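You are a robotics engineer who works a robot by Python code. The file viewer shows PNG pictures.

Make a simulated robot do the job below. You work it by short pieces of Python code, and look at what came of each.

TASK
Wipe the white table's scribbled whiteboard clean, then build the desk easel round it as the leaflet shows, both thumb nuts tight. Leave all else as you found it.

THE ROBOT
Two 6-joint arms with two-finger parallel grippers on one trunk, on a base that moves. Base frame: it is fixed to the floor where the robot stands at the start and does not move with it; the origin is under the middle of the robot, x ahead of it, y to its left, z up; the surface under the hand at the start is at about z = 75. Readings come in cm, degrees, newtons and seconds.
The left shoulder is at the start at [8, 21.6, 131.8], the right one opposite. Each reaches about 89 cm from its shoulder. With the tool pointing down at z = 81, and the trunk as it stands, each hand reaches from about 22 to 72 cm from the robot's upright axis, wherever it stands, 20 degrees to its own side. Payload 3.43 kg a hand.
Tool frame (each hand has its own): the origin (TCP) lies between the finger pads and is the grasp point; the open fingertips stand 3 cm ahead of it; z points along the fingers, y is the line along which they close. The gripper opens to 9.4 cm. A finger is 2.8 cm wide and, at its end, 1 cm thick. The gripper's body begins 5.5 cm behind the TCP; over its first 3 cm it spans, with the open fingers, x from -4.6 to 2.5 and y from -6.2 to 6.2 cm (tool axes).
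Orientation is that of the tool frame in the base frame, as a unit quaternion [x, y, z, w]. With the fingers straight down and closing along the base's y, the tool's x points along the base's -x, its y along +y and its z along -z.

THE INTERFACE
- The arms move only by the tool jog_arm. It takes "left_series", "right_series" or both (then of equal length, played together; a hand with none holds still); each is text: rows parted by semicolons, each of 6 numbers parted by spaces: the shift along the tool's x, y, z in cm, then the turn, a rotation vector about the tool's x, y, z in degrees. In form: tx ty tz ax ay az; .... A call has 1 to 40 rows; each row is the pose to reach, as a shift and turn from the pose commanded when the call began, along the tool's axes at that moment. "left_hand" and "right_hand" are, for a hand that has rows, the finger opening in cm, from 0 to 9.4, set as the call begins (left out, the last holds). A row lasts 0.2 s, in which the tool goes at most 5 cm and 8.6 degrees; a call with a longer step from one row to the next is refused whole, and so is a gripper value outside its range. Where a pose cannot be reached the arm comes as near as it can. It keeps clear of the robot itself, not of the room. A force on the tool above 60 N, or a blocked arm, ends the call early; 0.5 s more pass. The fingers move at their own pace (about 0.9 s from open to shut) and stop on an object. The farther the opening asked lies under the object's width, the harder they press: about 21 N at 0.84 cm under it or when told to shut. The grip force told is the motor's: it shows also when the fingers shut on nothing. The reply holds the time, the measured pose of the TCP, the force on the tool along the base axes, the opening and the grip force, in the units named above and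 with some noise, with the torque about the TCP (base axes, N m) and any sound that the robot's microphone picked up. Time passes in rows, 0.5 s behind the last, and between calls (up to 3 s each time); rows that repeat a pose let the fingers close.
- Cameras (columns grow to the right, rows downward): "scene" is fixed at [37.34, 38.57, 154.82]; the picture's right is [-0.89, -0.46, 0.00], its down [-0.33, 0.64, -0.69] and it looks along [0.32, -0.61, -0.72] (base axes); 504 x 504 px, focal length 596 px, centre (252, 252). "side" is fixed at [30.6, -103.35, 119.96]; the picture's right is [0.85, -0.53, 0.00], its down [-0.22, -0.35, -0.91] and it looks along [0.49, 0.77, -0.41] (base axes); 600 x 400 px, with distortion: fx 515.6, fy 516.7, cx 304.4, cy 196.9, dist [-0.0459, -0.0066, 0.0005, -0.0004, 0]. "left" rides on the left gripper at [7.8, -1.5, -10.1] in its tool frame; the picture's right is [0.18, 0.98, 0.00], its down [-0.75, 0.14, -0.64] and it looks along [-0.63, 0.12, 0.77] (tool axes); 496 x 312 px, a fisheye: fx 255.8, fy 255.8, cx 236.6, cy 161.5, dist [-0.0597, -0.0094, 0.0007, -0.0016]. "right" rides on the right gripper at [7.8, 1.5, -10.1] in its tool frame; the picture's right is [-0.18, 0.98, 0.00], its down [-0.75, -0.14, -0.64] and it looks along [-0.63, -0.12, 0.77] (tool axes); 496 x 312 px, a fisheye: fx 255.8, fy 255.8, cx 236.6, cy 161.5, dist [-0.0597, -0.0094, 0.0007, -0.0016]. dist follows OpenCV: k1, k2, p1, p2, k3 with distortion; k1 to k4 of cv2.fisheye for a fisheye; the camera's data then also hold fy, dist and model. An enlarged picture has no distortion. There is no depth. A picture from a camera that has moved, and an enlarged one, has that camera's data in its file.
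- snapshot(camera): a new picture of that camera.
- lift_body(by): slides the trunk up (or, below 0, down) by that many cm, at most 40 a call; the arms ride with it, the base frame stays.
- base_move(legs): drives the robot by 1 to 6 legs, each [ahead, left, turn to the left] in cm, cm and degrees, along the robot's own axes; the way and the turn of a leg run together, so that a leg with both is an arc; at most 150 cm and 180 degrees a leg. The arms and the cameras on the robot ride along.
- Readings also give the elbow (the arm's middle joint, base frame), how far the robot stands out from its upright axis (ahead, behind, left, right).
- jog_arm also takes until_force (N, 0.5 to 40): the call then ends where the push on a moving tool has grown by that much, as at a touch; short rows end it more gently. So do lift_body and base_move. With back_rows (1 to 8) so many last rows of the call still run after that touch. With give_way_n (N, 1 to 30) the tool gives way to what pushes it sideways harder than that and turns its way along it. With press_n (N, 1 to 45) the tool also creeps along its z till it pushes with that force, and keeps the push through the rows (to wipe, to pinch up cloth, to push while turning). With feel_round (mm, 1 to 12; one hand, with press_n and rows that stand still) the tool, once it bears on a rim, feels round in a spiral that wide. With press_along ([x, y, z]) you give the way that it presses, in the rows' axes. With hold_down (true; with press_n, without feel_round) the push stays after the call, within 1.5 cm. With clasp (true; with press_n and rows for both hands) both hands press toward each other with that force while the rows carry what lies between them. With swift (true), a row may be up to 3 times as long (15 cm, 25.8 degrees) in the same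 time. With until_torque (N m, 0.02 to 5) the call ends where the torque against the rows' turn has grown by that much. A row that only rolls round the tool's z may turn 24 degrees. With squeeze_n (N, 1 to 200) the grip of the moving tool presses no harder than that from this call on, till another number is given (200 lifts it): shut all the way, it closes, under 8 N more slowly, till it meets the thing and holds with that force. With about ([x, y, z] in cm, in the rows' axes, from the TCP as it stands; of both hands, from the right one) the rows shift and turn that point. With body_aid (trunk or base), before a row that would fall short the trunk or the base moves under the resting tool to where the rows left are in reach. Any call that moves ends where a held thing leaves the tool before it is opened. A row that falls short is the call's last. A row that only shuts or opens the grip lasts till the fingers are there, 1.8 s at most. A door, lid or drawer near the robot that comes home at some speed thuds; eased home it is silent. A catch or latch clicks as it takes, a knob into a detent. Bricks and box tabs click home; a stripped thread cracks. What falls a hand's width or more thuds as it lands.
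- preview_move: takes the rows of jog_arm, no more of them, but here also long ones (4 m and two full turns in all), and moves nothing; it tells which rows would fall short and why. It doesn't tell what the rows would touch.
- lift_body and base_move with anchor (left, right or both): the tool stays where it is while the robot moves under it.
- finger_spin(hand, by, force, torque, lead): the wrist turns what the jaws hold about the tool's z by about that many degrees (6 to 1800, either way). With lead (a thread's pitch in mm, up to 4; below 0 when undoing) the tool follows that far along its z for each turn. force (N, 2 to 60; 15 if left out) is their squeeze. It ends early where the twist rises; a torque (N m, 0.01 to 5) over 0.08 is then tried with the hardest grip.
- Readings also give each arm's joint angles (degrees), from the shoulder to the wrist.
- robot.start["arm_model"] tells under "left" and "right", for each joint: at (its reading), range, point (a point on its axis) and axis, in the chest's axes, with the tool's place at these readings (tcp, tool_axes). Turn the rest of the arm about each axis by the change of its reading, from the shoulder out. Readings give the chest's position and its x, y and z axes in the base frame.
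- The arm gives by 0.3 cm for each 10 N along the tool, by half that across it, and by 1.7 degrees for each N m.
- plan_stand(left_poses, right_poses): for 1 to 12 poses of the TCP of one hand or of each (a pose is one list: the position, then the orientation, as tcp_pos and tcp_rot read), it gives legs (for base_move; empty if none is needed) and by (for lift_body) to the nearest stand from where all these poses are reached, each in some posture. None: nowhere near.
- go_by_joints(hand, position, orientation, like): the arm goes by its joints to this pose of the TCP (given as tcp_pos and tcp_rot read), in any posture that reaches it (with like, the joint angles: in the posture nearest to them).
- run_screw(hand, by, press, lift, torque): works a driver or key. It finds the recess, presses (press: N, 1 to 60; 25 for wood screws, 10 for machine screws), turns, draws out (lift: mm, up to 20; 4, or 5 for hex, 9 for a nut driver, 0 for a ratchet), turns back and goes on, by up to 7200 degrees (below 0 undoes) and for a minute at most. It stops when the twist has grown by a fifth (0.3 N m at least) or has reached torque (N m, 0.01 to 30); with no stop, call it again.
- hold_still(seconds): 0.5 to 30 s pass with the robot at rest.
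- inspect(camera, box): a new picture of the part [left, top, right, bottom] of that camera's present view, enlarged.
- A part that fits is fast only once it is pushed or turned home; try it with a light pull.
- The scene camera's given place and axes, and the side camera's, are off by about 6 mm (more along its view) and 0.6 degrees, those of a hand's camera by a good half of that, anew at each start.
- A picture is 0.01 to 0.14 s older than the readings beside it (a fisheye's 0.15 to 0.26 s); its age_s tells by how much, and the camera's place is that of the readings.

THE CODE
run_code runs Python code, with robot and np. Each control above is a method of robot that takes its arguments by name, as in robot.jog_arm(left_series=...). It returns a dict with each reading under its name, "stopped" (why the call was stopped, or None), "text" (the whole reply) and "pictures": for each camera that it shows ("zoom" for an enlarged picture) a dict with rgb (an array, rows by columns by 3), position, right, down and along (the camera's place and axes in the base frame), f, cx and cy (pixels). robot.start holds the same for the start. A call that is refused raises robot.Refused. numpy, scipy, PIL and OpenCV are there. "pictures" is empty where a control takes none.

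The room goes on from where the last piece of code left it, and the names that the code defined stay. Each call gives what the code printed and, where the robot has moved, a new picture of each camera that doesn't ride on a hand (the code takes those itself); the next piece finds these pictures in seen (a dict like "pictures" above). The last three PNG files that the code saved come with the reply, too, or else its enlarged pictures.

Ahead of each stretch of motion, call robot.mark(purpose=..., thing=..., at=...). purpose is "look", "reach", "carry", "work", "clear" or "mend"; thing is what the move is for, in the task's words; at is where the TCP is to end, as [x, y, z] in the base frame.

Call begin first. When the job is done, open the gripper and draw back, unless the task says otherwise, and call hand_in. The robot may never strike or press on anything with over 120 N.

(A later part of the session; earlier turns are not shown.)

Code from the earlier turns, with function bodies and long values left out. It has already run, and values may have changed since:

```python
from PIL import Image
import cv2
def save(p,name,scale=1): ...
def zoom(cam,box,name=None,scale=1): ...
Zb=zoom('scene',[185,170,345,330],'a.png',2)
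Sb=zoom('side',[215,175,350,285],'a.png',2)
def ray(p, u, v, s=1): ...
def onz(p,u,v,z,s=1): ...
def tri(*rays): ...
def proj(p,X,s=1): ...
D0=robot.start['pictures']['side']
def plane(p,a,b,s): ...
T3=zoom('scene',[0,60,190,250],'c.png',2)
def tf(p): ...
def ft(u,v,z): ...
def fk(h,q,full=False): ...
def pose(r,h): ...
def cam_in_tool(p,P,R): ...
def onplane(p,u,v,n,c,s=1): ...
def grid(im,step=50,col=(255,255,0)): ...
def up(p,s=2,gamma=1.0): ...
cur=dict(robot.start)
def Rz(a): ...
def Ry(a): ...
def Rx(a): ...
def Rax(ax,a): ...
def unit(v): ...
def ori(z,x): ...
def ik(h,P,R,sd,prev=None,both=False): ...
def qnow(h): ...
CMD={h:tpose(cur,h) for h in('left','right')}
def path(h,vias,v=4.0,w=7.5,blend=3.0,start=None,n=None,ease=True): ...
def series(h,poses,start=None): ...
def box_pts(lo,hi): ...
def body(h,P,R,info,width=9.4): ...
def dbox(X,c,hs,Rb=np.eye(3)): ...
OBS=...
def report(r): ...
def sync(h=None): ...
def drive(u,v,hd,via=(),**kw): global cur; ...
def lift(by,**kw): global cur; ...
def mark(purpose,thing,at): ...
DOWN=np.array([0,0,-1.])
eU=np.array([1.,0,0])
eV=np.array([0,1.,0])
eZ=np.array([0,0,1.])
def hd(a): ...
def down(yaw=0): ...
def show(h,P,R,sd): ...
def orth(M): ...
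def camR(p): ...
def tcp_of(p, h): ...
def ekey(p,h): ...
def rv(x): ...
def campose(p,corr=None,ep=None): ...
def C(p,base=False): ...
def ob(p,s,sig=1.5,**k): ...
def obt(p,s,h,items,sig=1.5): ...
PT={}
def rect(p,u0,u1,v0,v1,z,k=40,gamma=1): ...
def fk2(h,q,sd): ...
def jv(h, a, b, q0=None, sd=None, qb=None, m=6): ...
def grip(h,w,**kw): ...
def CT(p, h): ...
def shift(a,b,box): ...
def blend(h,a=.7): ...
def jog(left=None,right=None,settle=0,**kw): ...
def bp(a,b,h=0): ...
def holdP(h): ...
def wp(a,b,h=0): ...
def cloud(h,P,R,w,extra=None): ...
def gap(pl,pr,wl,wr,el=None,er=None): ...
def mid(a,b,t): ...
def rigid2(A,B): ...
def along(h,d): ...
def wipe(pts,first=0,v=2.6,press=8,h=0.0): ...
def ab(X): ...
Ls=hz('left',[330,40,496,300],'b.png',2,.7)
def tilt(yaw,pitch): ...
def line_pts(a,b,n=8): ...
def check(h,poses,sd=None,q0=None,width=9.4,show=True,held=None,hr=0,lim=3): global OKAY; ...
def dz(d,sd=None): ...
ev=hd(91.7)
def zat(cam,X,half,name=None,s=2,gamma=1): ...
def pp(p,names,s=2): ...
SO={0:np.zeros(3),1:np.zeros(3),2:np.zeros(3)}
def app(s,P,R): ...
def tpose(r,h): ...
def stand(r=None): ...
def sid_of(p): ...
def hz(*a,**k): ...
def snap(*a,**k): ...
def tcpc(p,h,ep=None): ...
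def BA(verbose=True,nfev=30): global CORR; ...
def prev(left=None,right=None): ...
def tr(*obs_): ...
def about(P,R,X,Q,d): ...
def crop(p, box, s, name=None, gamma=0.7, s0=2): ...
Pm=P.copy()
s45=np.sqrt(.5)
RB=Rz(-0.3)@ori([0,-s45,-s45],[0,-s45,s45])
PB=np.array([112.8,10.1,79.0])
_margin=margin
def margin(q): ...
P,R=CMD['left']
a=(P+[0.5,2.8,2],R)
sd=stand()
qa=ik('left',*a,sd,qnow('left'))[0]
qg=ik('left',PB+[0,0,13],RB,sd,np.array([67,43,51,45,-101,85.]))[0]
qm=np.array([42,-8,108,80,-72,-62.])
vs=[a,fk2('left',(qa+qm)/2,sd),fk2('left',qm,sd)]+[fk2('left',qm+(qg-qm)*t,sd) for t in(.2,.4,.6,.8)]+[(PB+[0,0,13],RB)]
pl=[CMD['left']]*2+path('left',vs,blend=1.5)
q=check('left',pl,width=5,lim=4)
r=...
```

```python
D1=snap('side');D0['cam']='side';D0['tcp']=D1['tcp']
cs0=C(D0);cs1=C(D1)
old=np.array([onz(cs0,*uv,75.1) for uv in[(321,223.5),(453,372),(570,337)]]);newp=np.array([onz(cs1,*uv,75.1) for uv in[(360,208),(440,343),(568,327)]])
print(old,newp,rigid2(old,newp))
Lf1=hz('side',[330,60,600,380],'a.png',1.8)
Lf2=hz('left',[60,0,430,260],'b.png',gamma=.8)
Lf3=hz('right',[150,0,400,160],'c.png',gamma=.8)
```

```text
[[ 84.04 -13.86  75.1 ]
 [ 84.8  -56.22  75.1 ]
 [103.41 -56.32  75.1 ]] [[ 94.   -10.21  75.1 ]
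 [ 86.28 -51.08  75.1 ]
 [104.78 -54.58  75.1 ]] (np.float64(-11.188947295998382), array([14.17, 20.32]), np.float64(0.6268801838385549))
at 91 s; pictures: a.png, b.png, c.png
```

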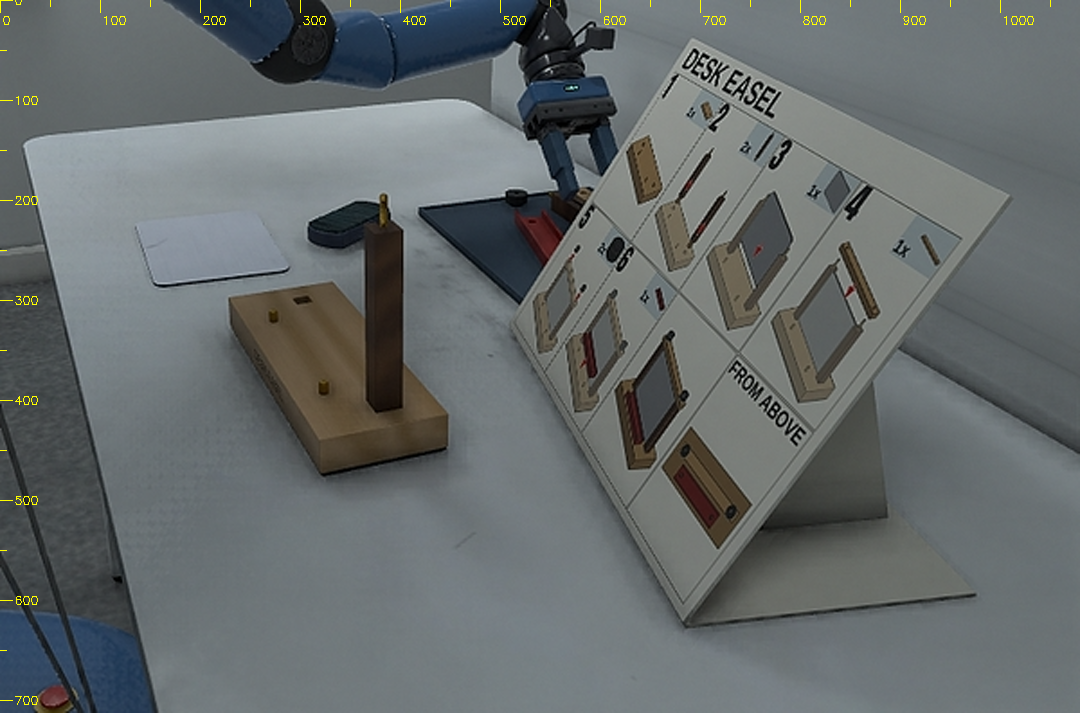

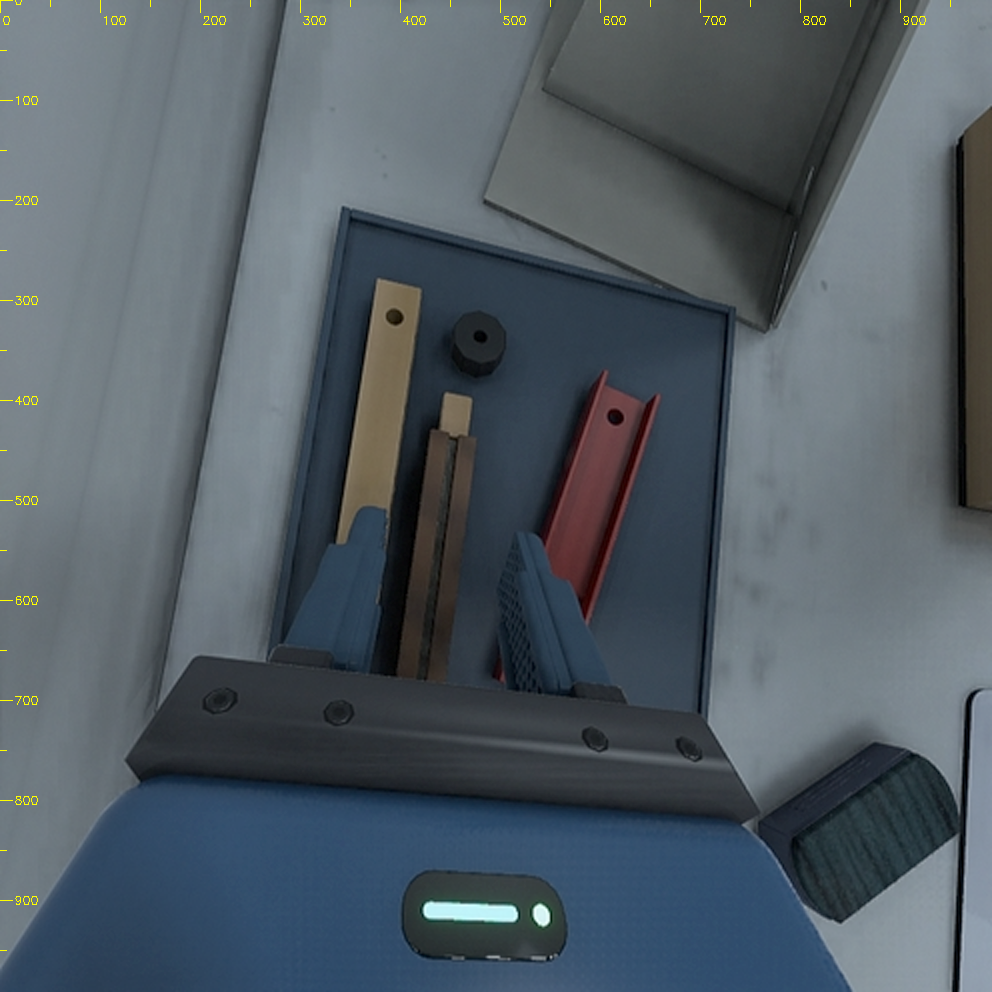

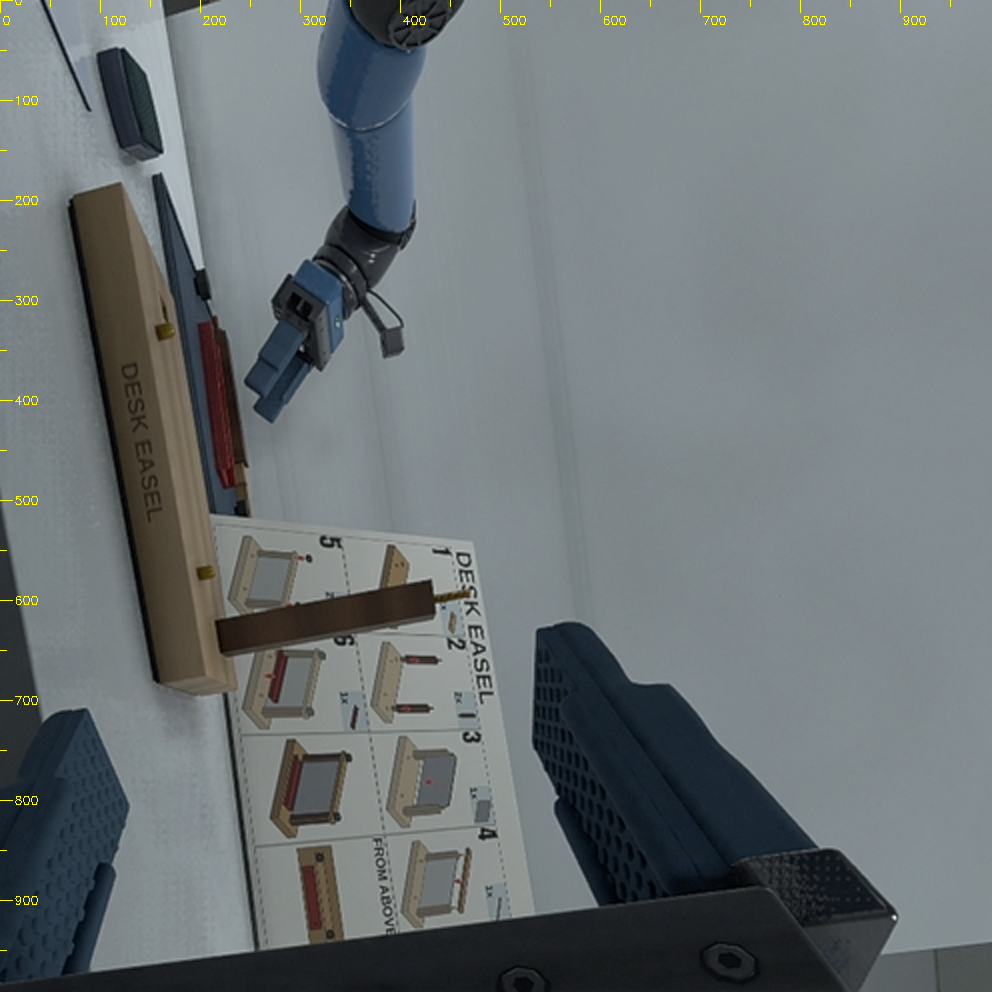

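```python
bl0=tr((Zb,277,357,2),(Sb,861,347,2));tl0=tr((T3,832,96,2),(D0,397,80,1))
bl1=tr((Lf2,776,327,2),(Lf1,511,324,1.8));tl1=tr((Lf3,473,542,2),(Lf1,692,39,1.8))
print(bl0,tl0,bl1,tl1,sep='\n')
c=C(Lf2);print('foot',onz(c,484,202,75.3,2),onz(c,765,333,75.3,2),onz(c,552,0,75.3,2),'old foot',onz(C(T3),832,677,75.3,2),onz(C(Zb),273,363,75.3,2))
print('tray',onz(c,344,207,76.2,2),onz(c,736,307,76.2,2),'old',onz(C(T3),451,529,76.2,2),onz(C(T3),857,772,76.2,2))
pp(Lf2,('nut1','barh','pB_rn','pB_rf','lgh_r','bar_fr','bar_nr'))
c=C(Lf1);print(onz(c,684,626,75.1,1.8),onz(c,976,595,75.1,1.8))
```

```text
(array([ 83.36, -14.38,  75.53]), [0.0, 0.0])
(array([ 98.31, -14.03, 101.5 ]), [0.0, 0.0])
(array([ 93.78, -10.15,  75.63]), [0.03, 0.03])
(array([108.24, -13.08, 101.46]), [0.0, 0.0])
foot [112.53 -13.71  75.3 ] [94.16 -9.93 75.3 ] [109.93 -28.31  75.3 ] old foot [102.32 -13.81  75.3 ] [ 83.43 -14.28  75.3 ]
tray [119.79 -10.19  76.2 ] [ 97.06 -10.13  76.2 ] old [119.71  -9.81  76.2 ] [96.92 -9.95 76.2 ]
{'nut1': array([476.2, 342.5]), 'barh': array([390.2, 323.6]), 'pB_rn': array([471.1, 442. ]), 'pB_rf': array([428.4, 433.2]), 'lgh_r': array([611.7, 421.1]), 'bar_fr': array([374.5, 285.3]), 'bar_nr': array([417.1, 295.9])}
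[ 85.92 -51.05  75.1 ] [104.58 -54.77  75.1 ]
at 91 s; pictures: none, as the robot has not moved
```

```python
def leafbox(bl,tl):
    s=unit(tl-bl);w=unit(np.cross(eZ,s*[1,1,0]));n=np.cross(w,s)
    return ((bl+tl)/2-21*w+0.2*n,np.array([.35,21.1,15.1]),np.column_stack([n,w,s])),s,w,n
OBS['leaf'],s1_,w1_,n1_=leafbox(bl1[0],tl1[0]);LEAF0,s0_,w0_,n0_=leafbox(bl0[0],tl0[0]);print(s1_,w1_,n1_)
def dense(h,poses,start=None):
    ps=[start or CMD[h]]+list(poses);return [mid(a,b,t) for a,b in zip(ps[:-1],ps[1:]) for t in(.34,.67,1)]
def box_pts(lo,hi,n=3): return np.array([[x,y,z] for x in np.linspace(lo[0],hi[0],n) for y in np.linspace(lo[1],hi[1],n) for z in np.linspace(lo[2],hi[2],n+2)])
def safe(h,poses,width=9.4,held=None,hr=0,allow=(),clear=1.0,sd=None,q0=None,start=None,quiet=False):
    sd=stand() if sd is None else sd;q=qnow(h) if q0 is None else q0;Qs=[];re=[];cl={}
    for i,(P,R) in enumerate(dense(h,poses,start)):
        q,info=ik(h,P,R,sd,q);Qs.append(q);re.append(info['reach']);B=body(h,P,R,info,width)
        if held is not None:B['held']=(held@R.T+P,hr)
        for k,(X,rad) in B.items():
            for o,b in OBS.items():
                d=dbox(X,*b).min()-rad
                if d<cl.get((k,o),(3,0))[0]: cl[(k,o)]=(round(float(d),1),i//3)
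    Qs=np.array(Qs);mg=min(margin(q) for q in Qs);bad={k:v for k,v in cl.items() if v[0]<clear and k not in allow}
    ok=mg>0.5 and min(re)>0.6 and not bad
    if not quiet or not ok: print(h,'OK' if ok else 'NOT OK','rows',len(poses),'margin %.1f reach %.1f'%(mg,min(re)),'qmin',Qs.min(0).round(),'qmax',Qs.max(0).round(),'qend',Qs[-1].round(),'\n   near',cl,'BAD' if bad else '',bad or '')
    global QEND;QEND=Qs[-1]
    return ok
Rl=ori(-w1_,s1_);Pl=bl1[0]+17*s1_+0.2*n1_-0.2*w1_
pl=path('left',[(CMD['left'][0]+[-2,-1,5],mid(CMD['left'],(Pl,Rl),.3)[1]),(Pl+7*w1_,Rl),(Pl+4*w1_,Rl)],v=3)
Q=Rz(np.degrees(np.arctan2(w0_[1],w0_[0])-np.arctan2(w1_[1],w1_[0])));Pl0=bl0[0]+Q@(Pl-bl1[0]);Pl0[2]=Pl[2];Rl0=Q@Rl
ok=safe('left',pl,width=4.7);safe('left',[(Pl0,Rl0),(Pl0+6*w0_,Rl0)],width=1,start=(Pl,Rl),q0=QEND,allow=[('fing','leaf')])
print(Pl,Pl0)
if ok and prev(pl+[(Pl,Rl),(Pl0,Rl0),(Pl0+6*w0_,Rl0)]):
    mark('mend','leaflet',Pl)
    r=jog(left=pl,settle=1)
    Lf4=hz('left',[90,0,400,260],'a.png',gamma=.8)
```

```text
[ 0.49 -0.1   0.87] [ 0.2   0.98 -0.  ] [ 0.85 -0.17 -0.5 ]
left OK rows 11 margin 4.3 reach 4.1 qmin [  55.   29.   52.   45. -111.   86.] qmax [  69.   44.   65.   91. -100.  124.] qend [  55.   29.   65.   91. -100.  124.] 
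   near {('fing', 'tray'): (1.8, 0), ('fing', 'leaf'): (2.1, 10)}  
left OK rows 2 margin 15.0 reach 11.7 qmin [ 45.   2.  81.  87. -90. 129.] qmax [ 54.  19. 102.  90. -78. 134.] qend [ 54.   2. 102.  89. -87. 134.] 
   near {('fing', 'leaf'): (0.8, 0), ('body', 'leaf'): (2.9, 0)}  
[102.18 -12.05  90.29] [ 91.96 -14.38  90.29]
preview: every row is in reach
t 93.6 stopped: None
  left P [103.05  -8.15  90.16] err [ 0.07 -0.02 -0.13] [0.4 0.1 0.3] F [ 0.5 -0.8 -0.4] T [-0.05  0.02 -0.04] w 4.68 g 0.1 q [  55.   29.   65.   90. -100.  124.]
  right P [ 42.14 -35.86  86.  ] err [ 0.01 -0.02 -0.05] [0. 0. 0.] F [ 0.7 -0.1 -0.5] T [-0.01 -0.    0.03] w 9.4 g 0.0 q [  24.    2.   95.   93. -114.    8.]
  stand [ 32.21   7.91 -56.24 121.87] {"left joints allow a turn about the tool's z of": [290.0, -40.0]}
at 94 s; pictures: scene, side, a.png
```

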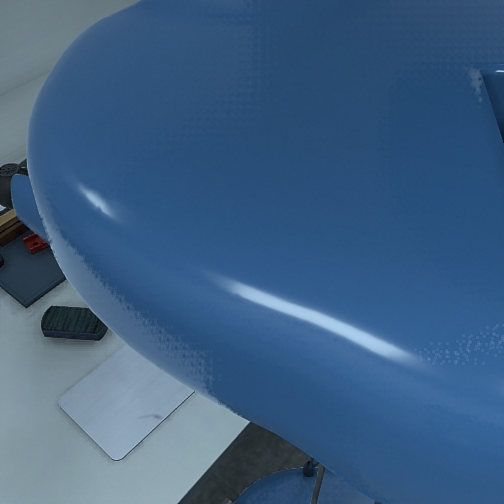

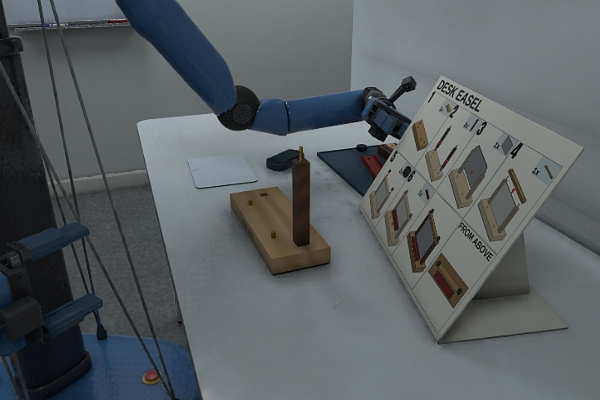

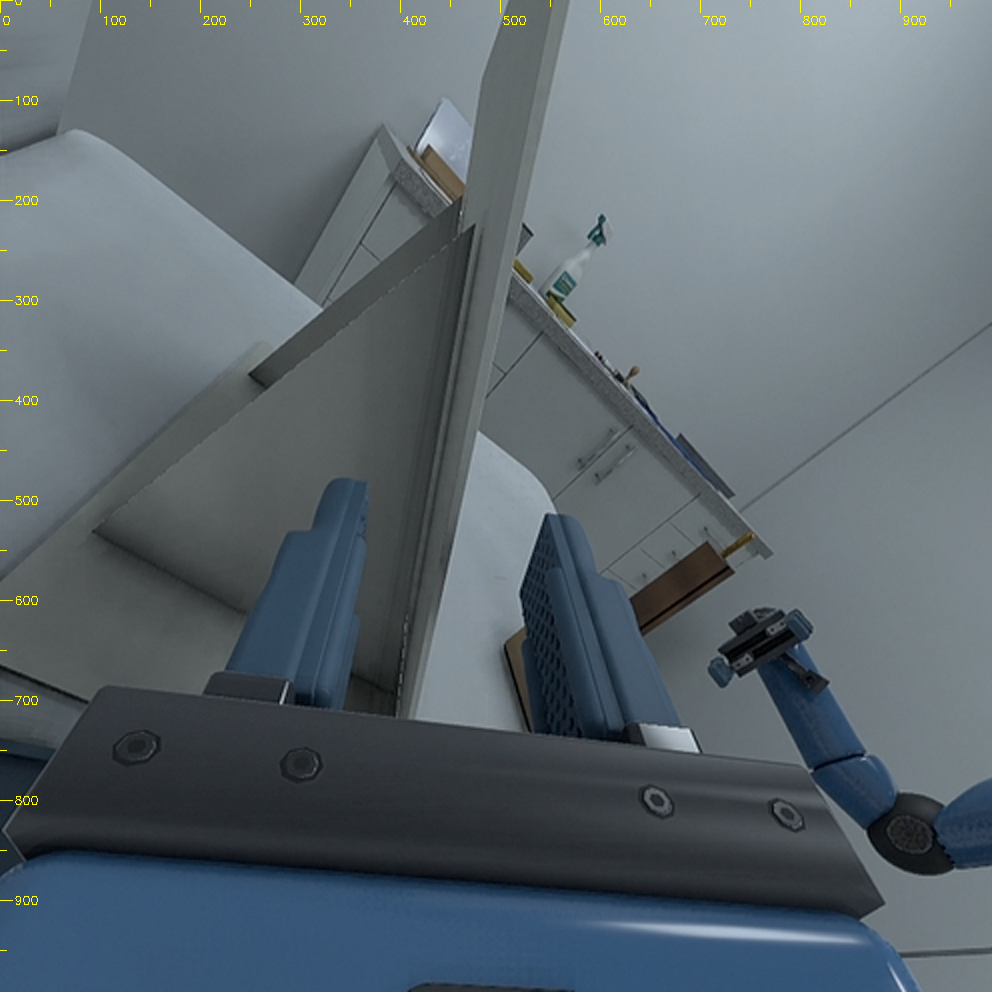

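```python
c=C(Lf4);X=onz(c,93,532,75.3,2);print('rib',(bl1[0]-X)@w1_)
c=CT(Lf4,'left');print([onplane(c,*uv,[0,0,1],3.8,2) for uv in[(558,0),(569,0),(413,700),(419,700)]])
if (bl1[0]-X)@w1_>5:
    r=jog(left=path('left',[(Pl,Rl)],v=2))
    r=grip('left',0)
    if r['left_width']<1:
        mark('mend','leaflet',Pl0)
        r=jog(left=path('left',[(Pl0+[0,0,0.05],Rl0)],v=1.0,w=1.5),until_force=15)
    Lf5=hz('side',[300,60,600,380],'a.png',1.8);c=C(Lf5);print([proj(c,X,1.8).round() for X in(bl0[0],tl0[0],old[1],old[2])])
```

```text
rib 8.284854265402844
[array([10.36,  0.01,  3.8 ]), array([10.4 ,  0.19,  3.8 ]), array([-7.65, -0.04,  3.8 ]), array([-7.61,  0.19,  3.8 ])]
t 94.9 stopped: None
  left P [102.13 -12.09  90.26] err [-0.05 -0.03 -0.03] [ 0.  -0.3 -0.1] F [-0.2  0.5 -0.6] T [-0.01  0.03 -0.02] w 4.68 g 0.1 q [ 50.  28.  67.  90. -96. 124.]
  right P [ 42.14 -35.86  86.  ] err [ 0.   -0.01 -0.02] [0. 0. 0.] F [ 0.1  0.3 -0.5] T [-0.01 -0.01 -0.03] w 9.4 g 0.0 q [  24.    2.   95.   93. -114.    8.]
  stand [ 32.21   7.91 -56.24 121.87] {"left joints allow a turn about the tool's z of": [290.0, -40.0]}
t 96.0 stopped: None
  left P [102.16 -12.14  90.29] err [ 0.02 -0.06  0.02] [0.1 0.3 0. ] F [-1.4  0.6 -1.1] T [ 0.05  0.07 -0.04] w 0.76 g 21.0 q [ 50.  28.  67.  90. -95. 124.]
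  right P [ 42.14 -35.86  86.  ] err [ 0. -0. -0.] [0. 0. 0.] F [ 0.5 -0.3  1. ] T [ 0.01  0.02 -0.02] w 9.4 g 0.0 q [  24.    2.   95.   93. -114.    8.]
  stand [ 32.21   7.91 -56.24 121.87] {'left_mean force': [-0.25, 0.19, 0.22], 'right_mean force': [-0.28, -0.23, 0.02], "left joints allow a turn about the tool's z of": [290.0, -40.0]}
t 101.0 stopped: None
  left P [ 91.9  -14.43  90.38] err [-0.06 -0.05  0.04] [-0.1 -0.  -0.1] F [ 1.6 -0.1 -0.6] T [-0.19  0.12  0.17] w 0.7 g 21.2 q [ 45.   4. 101.  87. -78. 135.]
  right P [ 42.06 -35.87  86.07] err [-0.08 -0.01  0.07] [0. 0. 0.] F [0.5 0.1 0.2] T [ 0.03  0.02 -0.02] w 9.4 g 0.1 q [  24.    2.   95.   93. -114.    8.]
  stand [ 32.22   7.9  -56.24 121.87] {"left joints allow a turn about the tool's z of": [300.0, -30.0]}
[array([423., 362.]), array([594.,  49.]), array([719., 689.]), array([981., 615.])]
at 101 s; pictures: scene, side, a.png
```

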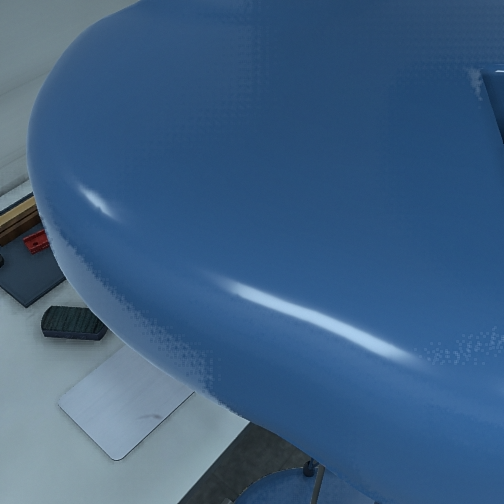

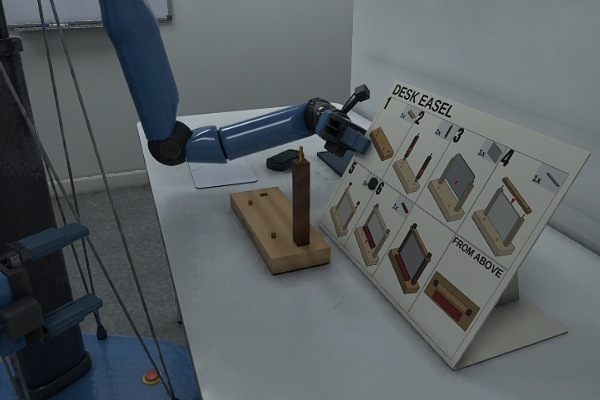

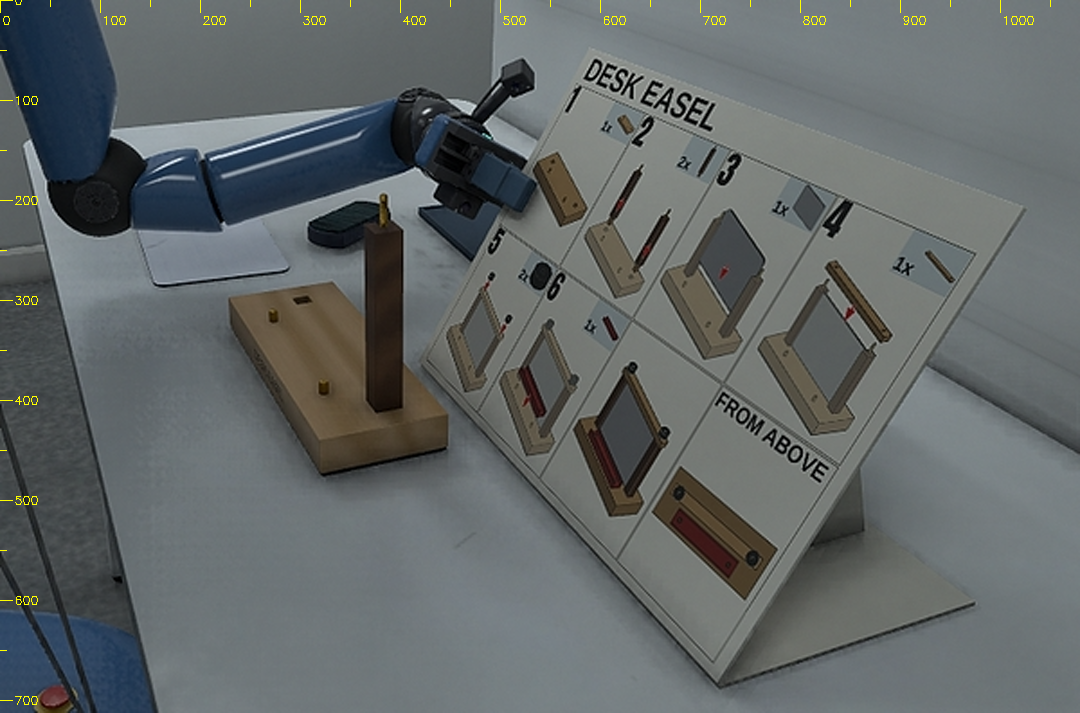

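```python
OBS['leaf']=LEAF0
P,R=CMD['left']
pl=[CMD['left']]*2+path('left',[(P+6.5*w0_,R),(np.array([104,3,87.]),mid((P,R),(P,RB),.6)[1]),(PB+[0,0,5],RB),(PB+[0,0,2.6],RB)],blend=2)
if safe('left',pl,width=2.8,allow=[('fing','leaf')]) and safe('left',pl[6:],width=2.8,start=pl[5],quiet=True) and prev(pl):
    mark('reach','post',PB)
    r=jog(left=pl,lw=2.8,settle=2)
    Lq1=hz('left',[120,0,360,220],'a.png',gamma=.7);pp(Lq1,('nut1','barh','pB_rn','pB_rf','lgh_r','bar_fr','bar_nr'))
    Lf5=hz('side',[300,60,600,380],'b.png',1.8)
```

```text
left NOT OK rows 14 margin 7.0 reach 3.7 qmin [  45.    2.   50.   45. -108.   84.] qmax [ 67.  43. 102.  89. -78. 135.] qend [  67.   43.   50.   45. -100.   84.] 
   near {('fing', 'leaf'): (0.8, 0), ('fing', 'tray'): (0.7, 13)} BAD {('fing', 'tray'): (0.7, 13)}
at 101 s; pictures: none, as the robot has not moved
```

```python
if safe('left',pl,width=2.8,clear=0.5) and prev(pl):
    mark('reach','post',PB)
    r=jog(left=pl,lw=2.8,settle=2)
    Lq1=hz('left',[120,0,360,220],'a.png',gamma=.7);pp(Lq1,('nut1','barh','pB_rn','pB_rf','lgh_r','bar_fr','bar_nr'))
    Lf5=hz('side',[300,60,600,380],'b.png',1.8)
```

```text
left OK rows 14 margin 7.0 reach 3.7 qmin [  45.    2.   50.   45. -108.   84.] qmax [ 67.  43. 102.  89. -78. 135.] qend [  67.   43.   50.   45. -100.   84.] 
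   near {('fing', 'leaf'): (0.8, 0), ('fing', 'tray'): (0.7, 13)}  
preview: every row is in reach
t 104.8 stopped: None
  left P [112.56  10.29  81.49] err [-0.24  0.19 -0.11] [-0.   0.1 -0.1] F [-0.1 -0.4  0.8] T [ 0.02  0.   -0.01] w 2.83 g 0.0 q [  68.   44.   49.   45. -100.   84.]
  right P [ 42.05 -35.86  86.08] err [-0.01  0.01  0.01] [0. 0. 0.] F [ 0.1 -0.1 -0.8] T [ 0.01  0.01 -0.01] w 9.4 g 0.0 q [  24.    2.   95.   93. -114.    8.]
  stand [ 32.2    7.91 -56.24 121.87] {'left_mean force': [-0.12, -0.09, 0.04], 'right_mean force': [0.27, 0.08, 0.68], "left joints allow a turn about the tool's z of": [250.0, -80.0]}
{'nut1': array([537.6, 149.6]), 'barh': array([355.4, 108. ]), 'pB_rn': array([527.5, 358.5]), 'pB_rf': array([436.9, 338.8]), 'lgh_r': array([821.9, 319.2]), 'bar_fr': array([321.9,  26.6]), 'bar_nr': array([412.4,  50.4])}
at 105 s; pictures: scene, side, a.png, b.png
```

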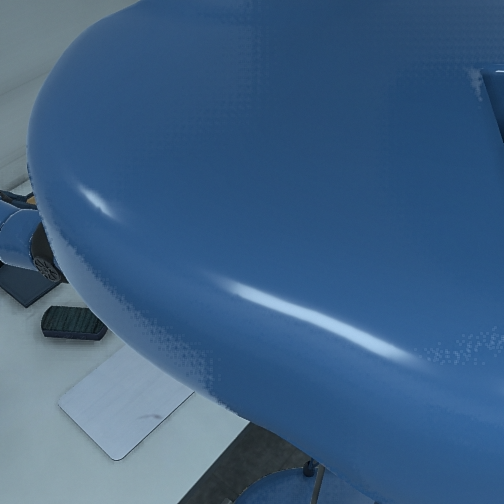

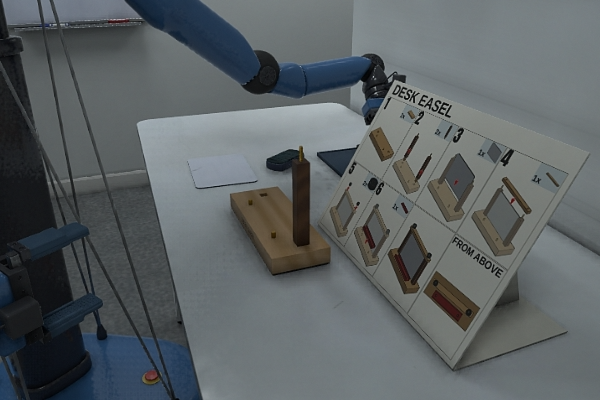

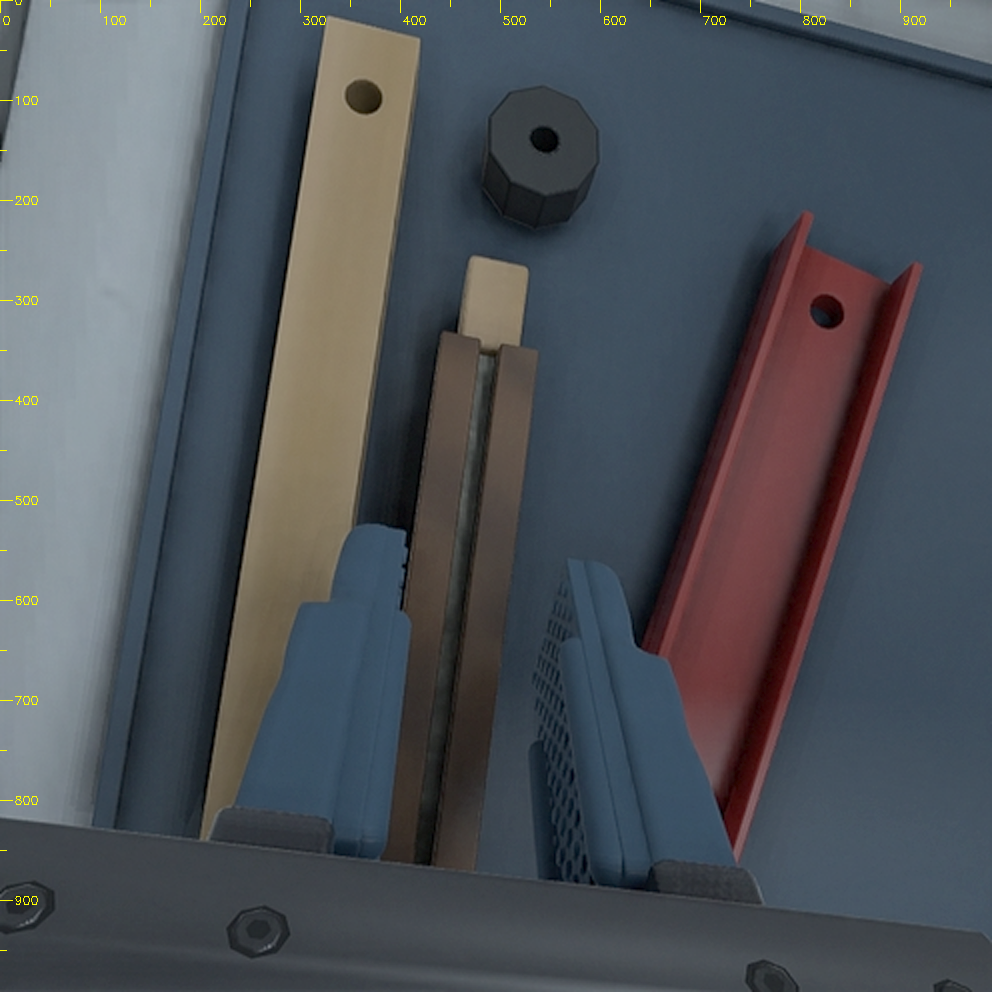

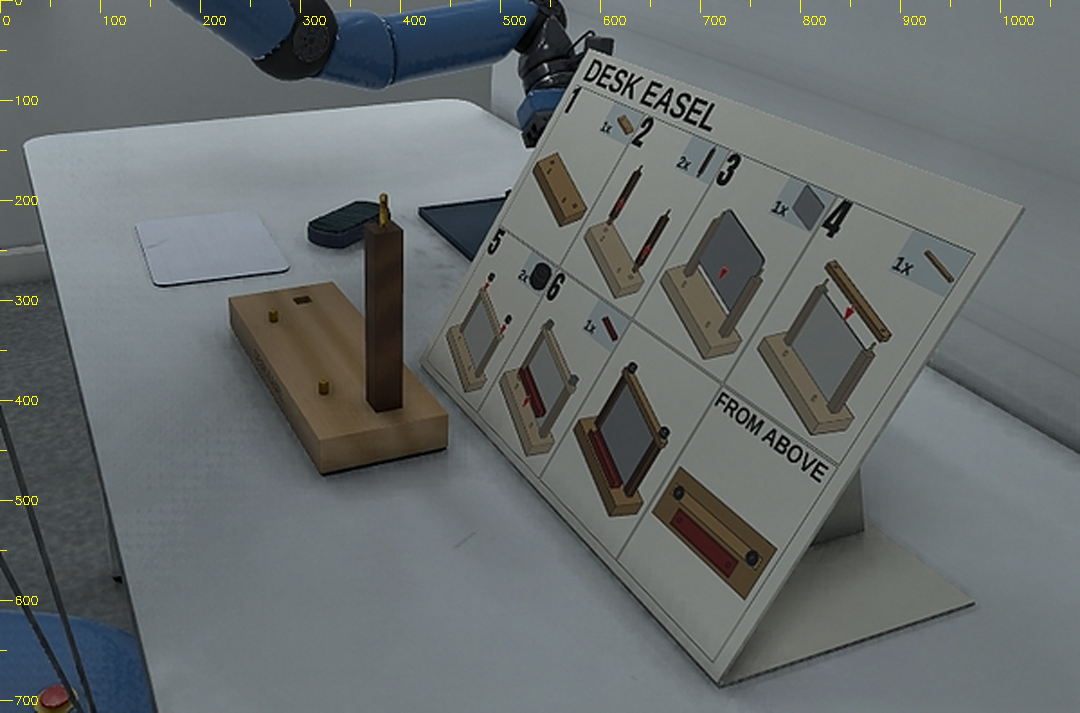

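```python
c=C(Lq1)
Bn=[onz(c,*uv,77.78,2) for uv in[(538,350),(475,868)]];Bf=[onz(c,*uv,77.78,2) for uv in[(442,331),(413,530)]];print('B near',Bn,'far',Bf)
print('groove',[onz(c,*uv,77.78,2) for uv in[(480,339),(499,344),(414,862),(436,864)]])
print('bar near',[onz(c,*uv,76.97,2) for uv in[(418,38),(354,520)]],'far',[onz(c,*uv,76.97,2) for uv in[(324,16),(201,835)]],'bottom',onz(c,358,520,75.65,2))
P,R=tpose(cur,'left');print(P,np.degrees(np.arctan2(R[1,1],R[0,1])))
```

```text
B near [array([111.69,   1.74,  77.78]), array([111.72,  13.31,  77.78])] far [array([113.87,   1.74,  77.78]), array([113.93,   6.3 ,  77.78])]
groove [array([113.01,   1.76,  77.78]), array([112.58,   1.78,  77.78]), array([113.01,  13.33,  77.78]), array([112.54,  13.32,  77.78])]
bar near [array([115.32,  -5.85,  76.97]), array([115.25,   6.02,  76.97])] far [array([117.53,  -5.82,  76.97]), array([117.5 ,  13.32,  76.97])] bottom [115.25   5.54  75.65]
[112.56  10.29  81.49] 179.61691638751222
at 105 s; pictures: none, as the robot has not moved
```

```python
blend('left',.7);RB=ori([0,-s45,-s45],[0,-s45,s45]);PB=np.array([112.65,9.9,79.03])
r=jog(left=path('left',[(PB+[0,0,1.6],RB),(PB,RB)],v=0.6,blend=.5),until_force=4)
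if not r['stopped']:
    r=grip('left',0);PBg=tpose(cur,'left')
Lq2=hz('left',[120,0,360,220],'a.png',gamma=.7)
```

```text
t 106.6 stopped: None
  left P [112.83   9.68  79.02] err [ 0.18 -0.22 -0.01] [-0.   0.3  0.1] F [ 0.  -0.2  0. ] T [ 0.01 -0.03 -0.02] w 2.83 g 0.1 q [ 67.  44.  44.  44. -96.  82.]
  right P [ 42.06 -35.86  86.08] err [0.01 0.   0.  ] [0. 0. 0.] F [-0.2  0.3  0. ] T [-0.02 -0.02  0.02] w 9.4 g 0.2 q [  24.    2.   95.   93. -114.    8.]
  stand [ 32.21   7.91 -56.24 121.87] {"left joints allow a turn about the tool's z of": [250.0, -90.0]}
t 107.4 stopped: None
  left P [112.76   9.86  79.11] err [-0.07  0.18  0.09] [ 0.2 -0.6 -0. ] F [ 0.9 -0.3  1. ] T [-0.05  0.04  0.02] w 2.14 g 21.3 q [ 67.  44.  45.  44. -96.  82.]
  right P [ 42.05 -35.86  86.08] err [-0.01 -0.    0.  ] [0. 0. 0.] F [-0.2 -0.   0.4] T [ 0.   -0.02 -0.02] w 9.4 g 0.0 q [  24.    2.   95.   93. -114.    8.]
  stand [ 32.2    7.92 -56.24 121.87] {'left_mean force': [0.36, -0.19, 0.64], 'right_mean force': [0.04, 0.2, 0.14], "left joints allow a turn about the tool's z of": [250.0, -90.0]}
at 107 s; pictures: scene, side, a.png
```

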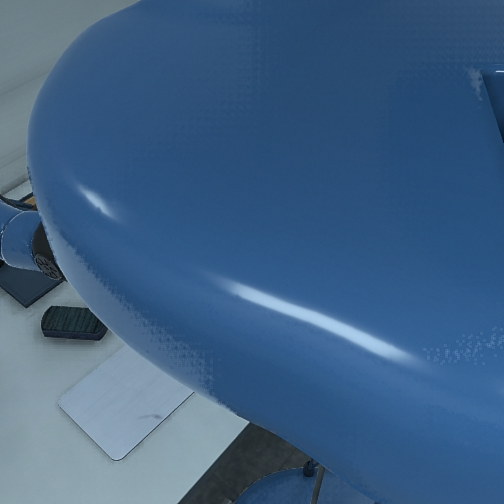

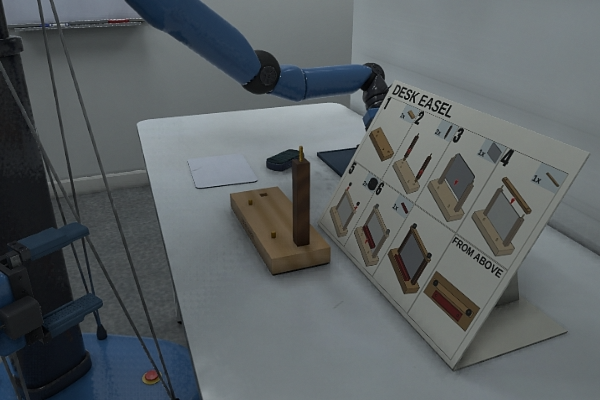

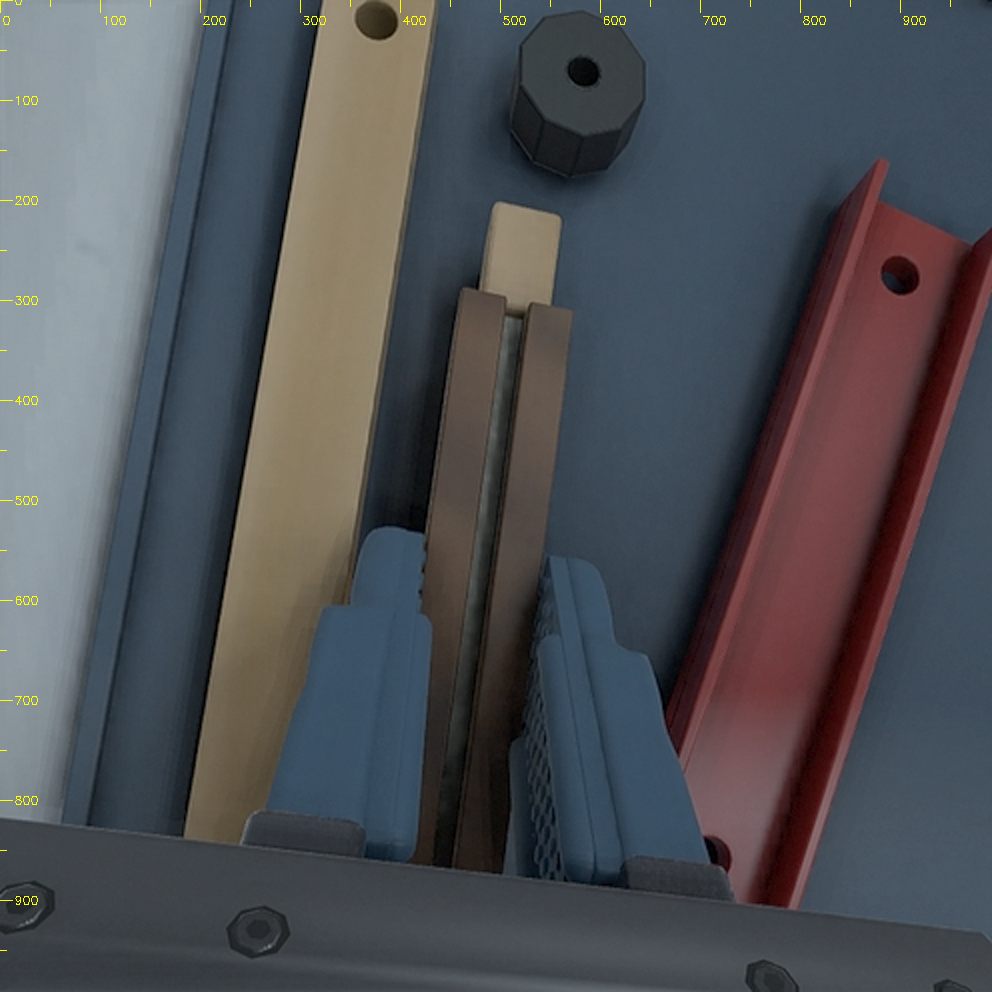

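```python
P,R=PBg;c=CT(Lq2,'left');nB=R.T@eZ;aB=R.T@eV
topB=nB@(R.T@(np.array([0,0,77.78])+[P[0],P[1],0]-P))
X=np.array([onplane(c,*uv,nB,topB,2) for uv in[(461,287),(573,309),(427,535),(546,548)]]);print(X,np.linalg.norm(X[0]-X[1]))
shB=(X[0]+X[1])/2-1.09*nB;tipB=shB-2.2*aB;print(shB,tipB,nB,aB)
postB=line_pts(tipB,shB+16.7*aB,14)
# tool orientation that stands the post up with its groove toward -ev
yB=np.array([0,1.,0]);aB=unit(aB-yB*aB[1]);nB=unit(nB-yB*nB[1]-aB*(nB@aB))
RJ=np.column_stack([eZ,-ev,np.cross(eZ,-ev)])@np.column_stack([aB,nB,np.cross(aB,nB)]).T
hL=np.array([75.48,-4.25,78.35]);PJ=hL-RJ@tipB;print(RJ,PJ)
Rpin=ori(eU,-eV);Rins=ori(DOWN,ev)
tasks={'a':[(PJ+[0,0,4],RJ),(PJ-[0,0,2.5],RJ),(PJ+[0,0,9],RJ)],'b':[(np.array([80.6,20.5,78.]),down(2)),(np.array([80.6,20.5,82.]),down(2)),(np.array([67,20.,78]),down(2)),(np.array([45,20,75.15]),Rpin),(np.array([51,20,75.15]),Rpin)],'d':[(np.array([75.8,-14.7,110.]),Rins),(np.array([75.8,-14.7,92.]),Rins)]}
def score(sd,ps):
    s=99
    for P,R in ps:
        sols,info=ik('left',P,R,sd,both=True);q=[x for x in sols if x[4]<0][0];s=min(s,margin(q),info['reach']*4)
    return s
res=[]
for u in range(12,33,4):
  for v in range(-46,-10,4):
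    for hh in range(-40,41,10):
        b=[max((score(np.array([u,v,hh,z]),ps),z) for z in range(116,152,5)) for ps in tasks.values()]
        res.append((round(min(x[0] for x in b),1),u,v,hh,[(round(x[0]),x[1]) for x in b]))
for x in sorted(res,reverse=True)[:14]:print(x)
```

```text
[[ 4.75 -1.09  6.62]
 [ 4.78  1.11  6.62]
 [ 1.29 -1.09  3.16]
 [ 1.39  1.15  3.25]] 2.197746804959887
[4.   0.01 7.39] [5.56 0.02 8.94] [ 0.71 -0.01 -0.71] [-0.71 -0.   -0.71]
[[ 0.02 -1.   -0.02]
 [-0.71 -0.03  0.71]
 [-0.71  0.   -0.71]] [75.57 -6.67 88.6 ]
(2.2, 16, -30, 0, [(5, 141), (3, 121), (2, 151)])
(1.9, 32, -30, 40, [(6, 141), (4, 121), (2, 151)])
(np.float64(1.7), 28, -30, 30, [(5, 141), (2, 121), (2, 151)])
(np.float64(1.7), 20, -30, 10, [(5, 141), (2, 121), (2, 151)])
(np.float64(1.2), 24, -30, 20, [(4, 141), (1, 121), (2, 151)])
(np.float64(0.6), 32, -26, 40, [(2, 141), (1, 126), (3, 151)])
(np.float64(0.4), 16, -26, 0, [(2, 141), (0, 126), (3, 151)])
(0.1, 28, -22, 20, [(0, 141), (4, 136), (0, 151)])
(-0.0, 32, -22, 30, [(1, 141), (4, 136), (0, 151)])
(-0.0, 24, -22, 10, [(1, 141), (4, 136), (0, 151)])
(-0.0, 20, -18, 0, [(0, 141), (1, 136), (1, 151)])
(np.float64(-0.1), 12, -26, -10, [(2, 136), (0, 121), (3, 151)])
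(-0.2, 20, -22, 0, [(1, 141), (2, 136), (0, 151)])
(np.float64(-0.3), 24, -34, 20, [(7, 141), (0, 121), (2, 151)])
at 107 s; pictures: none, as the robot has not moved
```

```python
Rpush=tilt(2,25)
tasks={'a':[(PJ+[0,0,4],RJ),(PJ-[0,0,2.5],RJ)],'b':[(np.array([79.5,20.5,78.4]),Rpush),(np.array([79,20.5,83.]),Rpush),(np.array([66,20.,78.4]),Rpush),(np.array([45,20,75.15]),Rpin),(np.array([51,20,75.15]),Rpin)],'d':[(np.array([75.8,-14.7,110.]),Rins),(np.array([75.8,-14.7,92.6]),Rins)]}
res=[]
for u in range(8,33,3):
  for v in range(-40,-10,3):
    for hh in range(-30,31,10):
        b=[max((score(np.array([u,v,hh,z]),ps),z) for z in(115,120,125,130,135,140,145,150)) for ps in tasks.values()]
        res.append((round(float(min(x[0] for x in b)),1),u,v,hh,[(round(x[0]),x[1]) for x in b]))
for x in sorted(res,reverse=True)[:14]:print(x)
```

```text
(5.2, 20, -34, 20, [(8, 135), (10, 125), (5, 150)])
(5.1, 20, -40, 20, [(11, 130), (12, 115), (5, 150)])
(5.0, 20, -31, 20, [(6, 130), (6, 130), (5, 150)])
(5.0, 20, -37, 20, [(9, 135), (12, 120), (5, 150)])
(4.7, 17, -28, 10, [(7, 135), (6, 130), (5, 150)])
(4.6, 8, -34, -10, [(10, 130), (11, 115), (5, 150)])
(4.4, 8, -37, -10, [(12, 130), (10, 115), (4, 150)])
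(4.2, 26, -25, 30, [(7, 135), (8, 135), (4, 150)])
(4.2, 17, -31, 10, [(9, 135), (9, 130), (4, 150)])
(4.2, 14, -22, 0, [(4, 135), (5, 135), (5, 150)])
(4.2, 8, -31, -10, [(8, 130), (8, 125), (4, 150)])
(4.1, 14, -25, 0, [(8, 135), (8, 135), (4, 150)])
(3.9, 20, -19, 10, [(4, 135), (5, 140), (4, 150)])
(3.8, 17, -34, 10, [(11, 135), (11, 125), (4, 150)])
at 107 s; pictures: none, as the robot has not moved
```

```python
c=C(Ls);print([onz(c,*uv,0,2).round() for uv in[(640,335),(725,357),(765,375),(905,607),(990,750)]])
Ls2=Ls.copy();c=C(Ls);im=up(Ls,2,.7).copy()
for u in range(-40,50,5):
    for v in range(-75,15,5):
        d=np.array([u,v,0.])-c['position']
        if d@c['along']>0: p=proj(c,np.array([u,v,0.]),2);cv2.circle(im,(int(p[0]),int(p[1])),1,(255,255,0),-1)
Image.fromarray(im).save('a.png')
S3=np.array([8,-33,-10,130.]);print([(k,[round(score(np.r_[S3[:3],z],ps)) for z in(115,120,125,130,135,145,150)]) for k,ps in tasks.items()])
for t in np.linspace(0,1,6):
    sd=stand()+(S3-stand())*t;sd[3]=130
    out=[]
    for h in('left','right'):
        P,R=fk2(h,qnow(h),sd);out.append(P.round());safe(h,[(P,R)],sd=sd,start=(P,R),width=2.2 if h=='left' else 9.4,held=postB if h=='left' else None,hr=1.5,clear=3,quiet=True)
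    print(out)
```

```text
[array([ -30., -153.,    0.]), array([-102., -154.,    0.]), array([-134., -144.,    0.]), array([-143.,   17.,    0.]), array([-146.,   68.,    0.])]
[('a', [-5, -1, 4, 9, 7, -15, -28]), ('b', [9, 11, 5, -4, -14, -39, -57]), ('d', [-31, -28, -24, -20, -14, -1, 5])]
[array([113.,  10.,  87.]), array([ 42., -36.,  94.])]
[array([107.,  15.,  87.]), array([ 44., -42.,  94.])]
[array([99., 19., 87.]), array([ 46., -47.,  94.])]
[array([88., 23., 87.]), array([ 47., -51.,  94.])]
[array([76., 25., 87.]), array([ 47., -54.,  94.])]
[array([63., 27., 87.]), array([ 47., -56.,  94.])]
at 107 s; pictures: a.png
```

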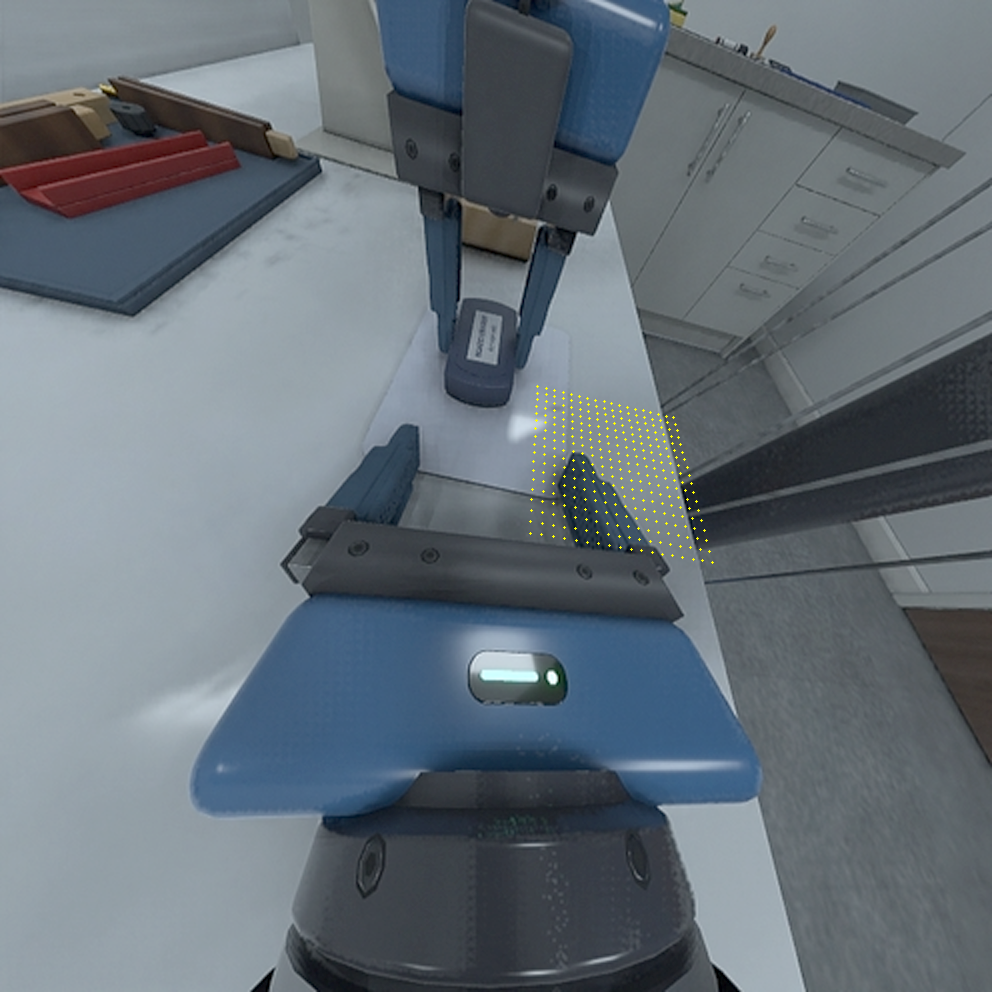

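```python
mark('carry','post',PJ)
r=lift(8.3)
SID=3;SO[3]=np.zeros(3);sync()
r=drive(8,-33,-10)
Lq3=hz('left',[120,0,360,220],'a.png',gamma=.7);print(shift(Lq2,Lq3,(215,90,300,190)))
```

```text
t 109.0 stopped: None
  left P [113.    9.7  87.5] err [0. 0. 0.] [0. 0. 0.] F [-0.2  0.9 -0.4] T [ 0.03 -0.01 -0.02] w 2.15 g 21.7 q [ 67.  44.  45.  44. -96.  82.]
  right P [ 42.18 -35.86  94.35] err [0. 0. 0.] [0. 0. 0.] F [ 0.7 -0.3  0. ] T [ 0.04 -0.   -0.01] w 9.4 g 0.0 q [  24.    2.   95.   93. -114.    8.]
  stand [ 32.14   8.07 -56.24 129.97] {}
legs [[2.25, -48.74, 46.0]]
t 112.0 stopped: None
  left P [63.03 25.56 87.34] err [0. 0. 0.] [0. 0. 0.] F [0.9 0.1 0.2] T [-0.04 -0.02 -0.03] w 2.15 g 21.0 q [ 67.  44.  46.  44. -96.  82.]
  right P [ 45.44 -56.66  94.46] err [0. 0. 0.] [0. 0. 0.] F [ 0.3 -0.3  0. ] T [ 0.03 -0.   -0.04] w 9.4 g 0.1 q [  24.    2.   95.   93. -114.    8.]
  stand [  7.12 -32.88 -11.   129.91] {}
((-34.06240536936012, -6.633005941959034), 0.14830424435933431)
at 112 s; pictures: scene, side, a.png
```

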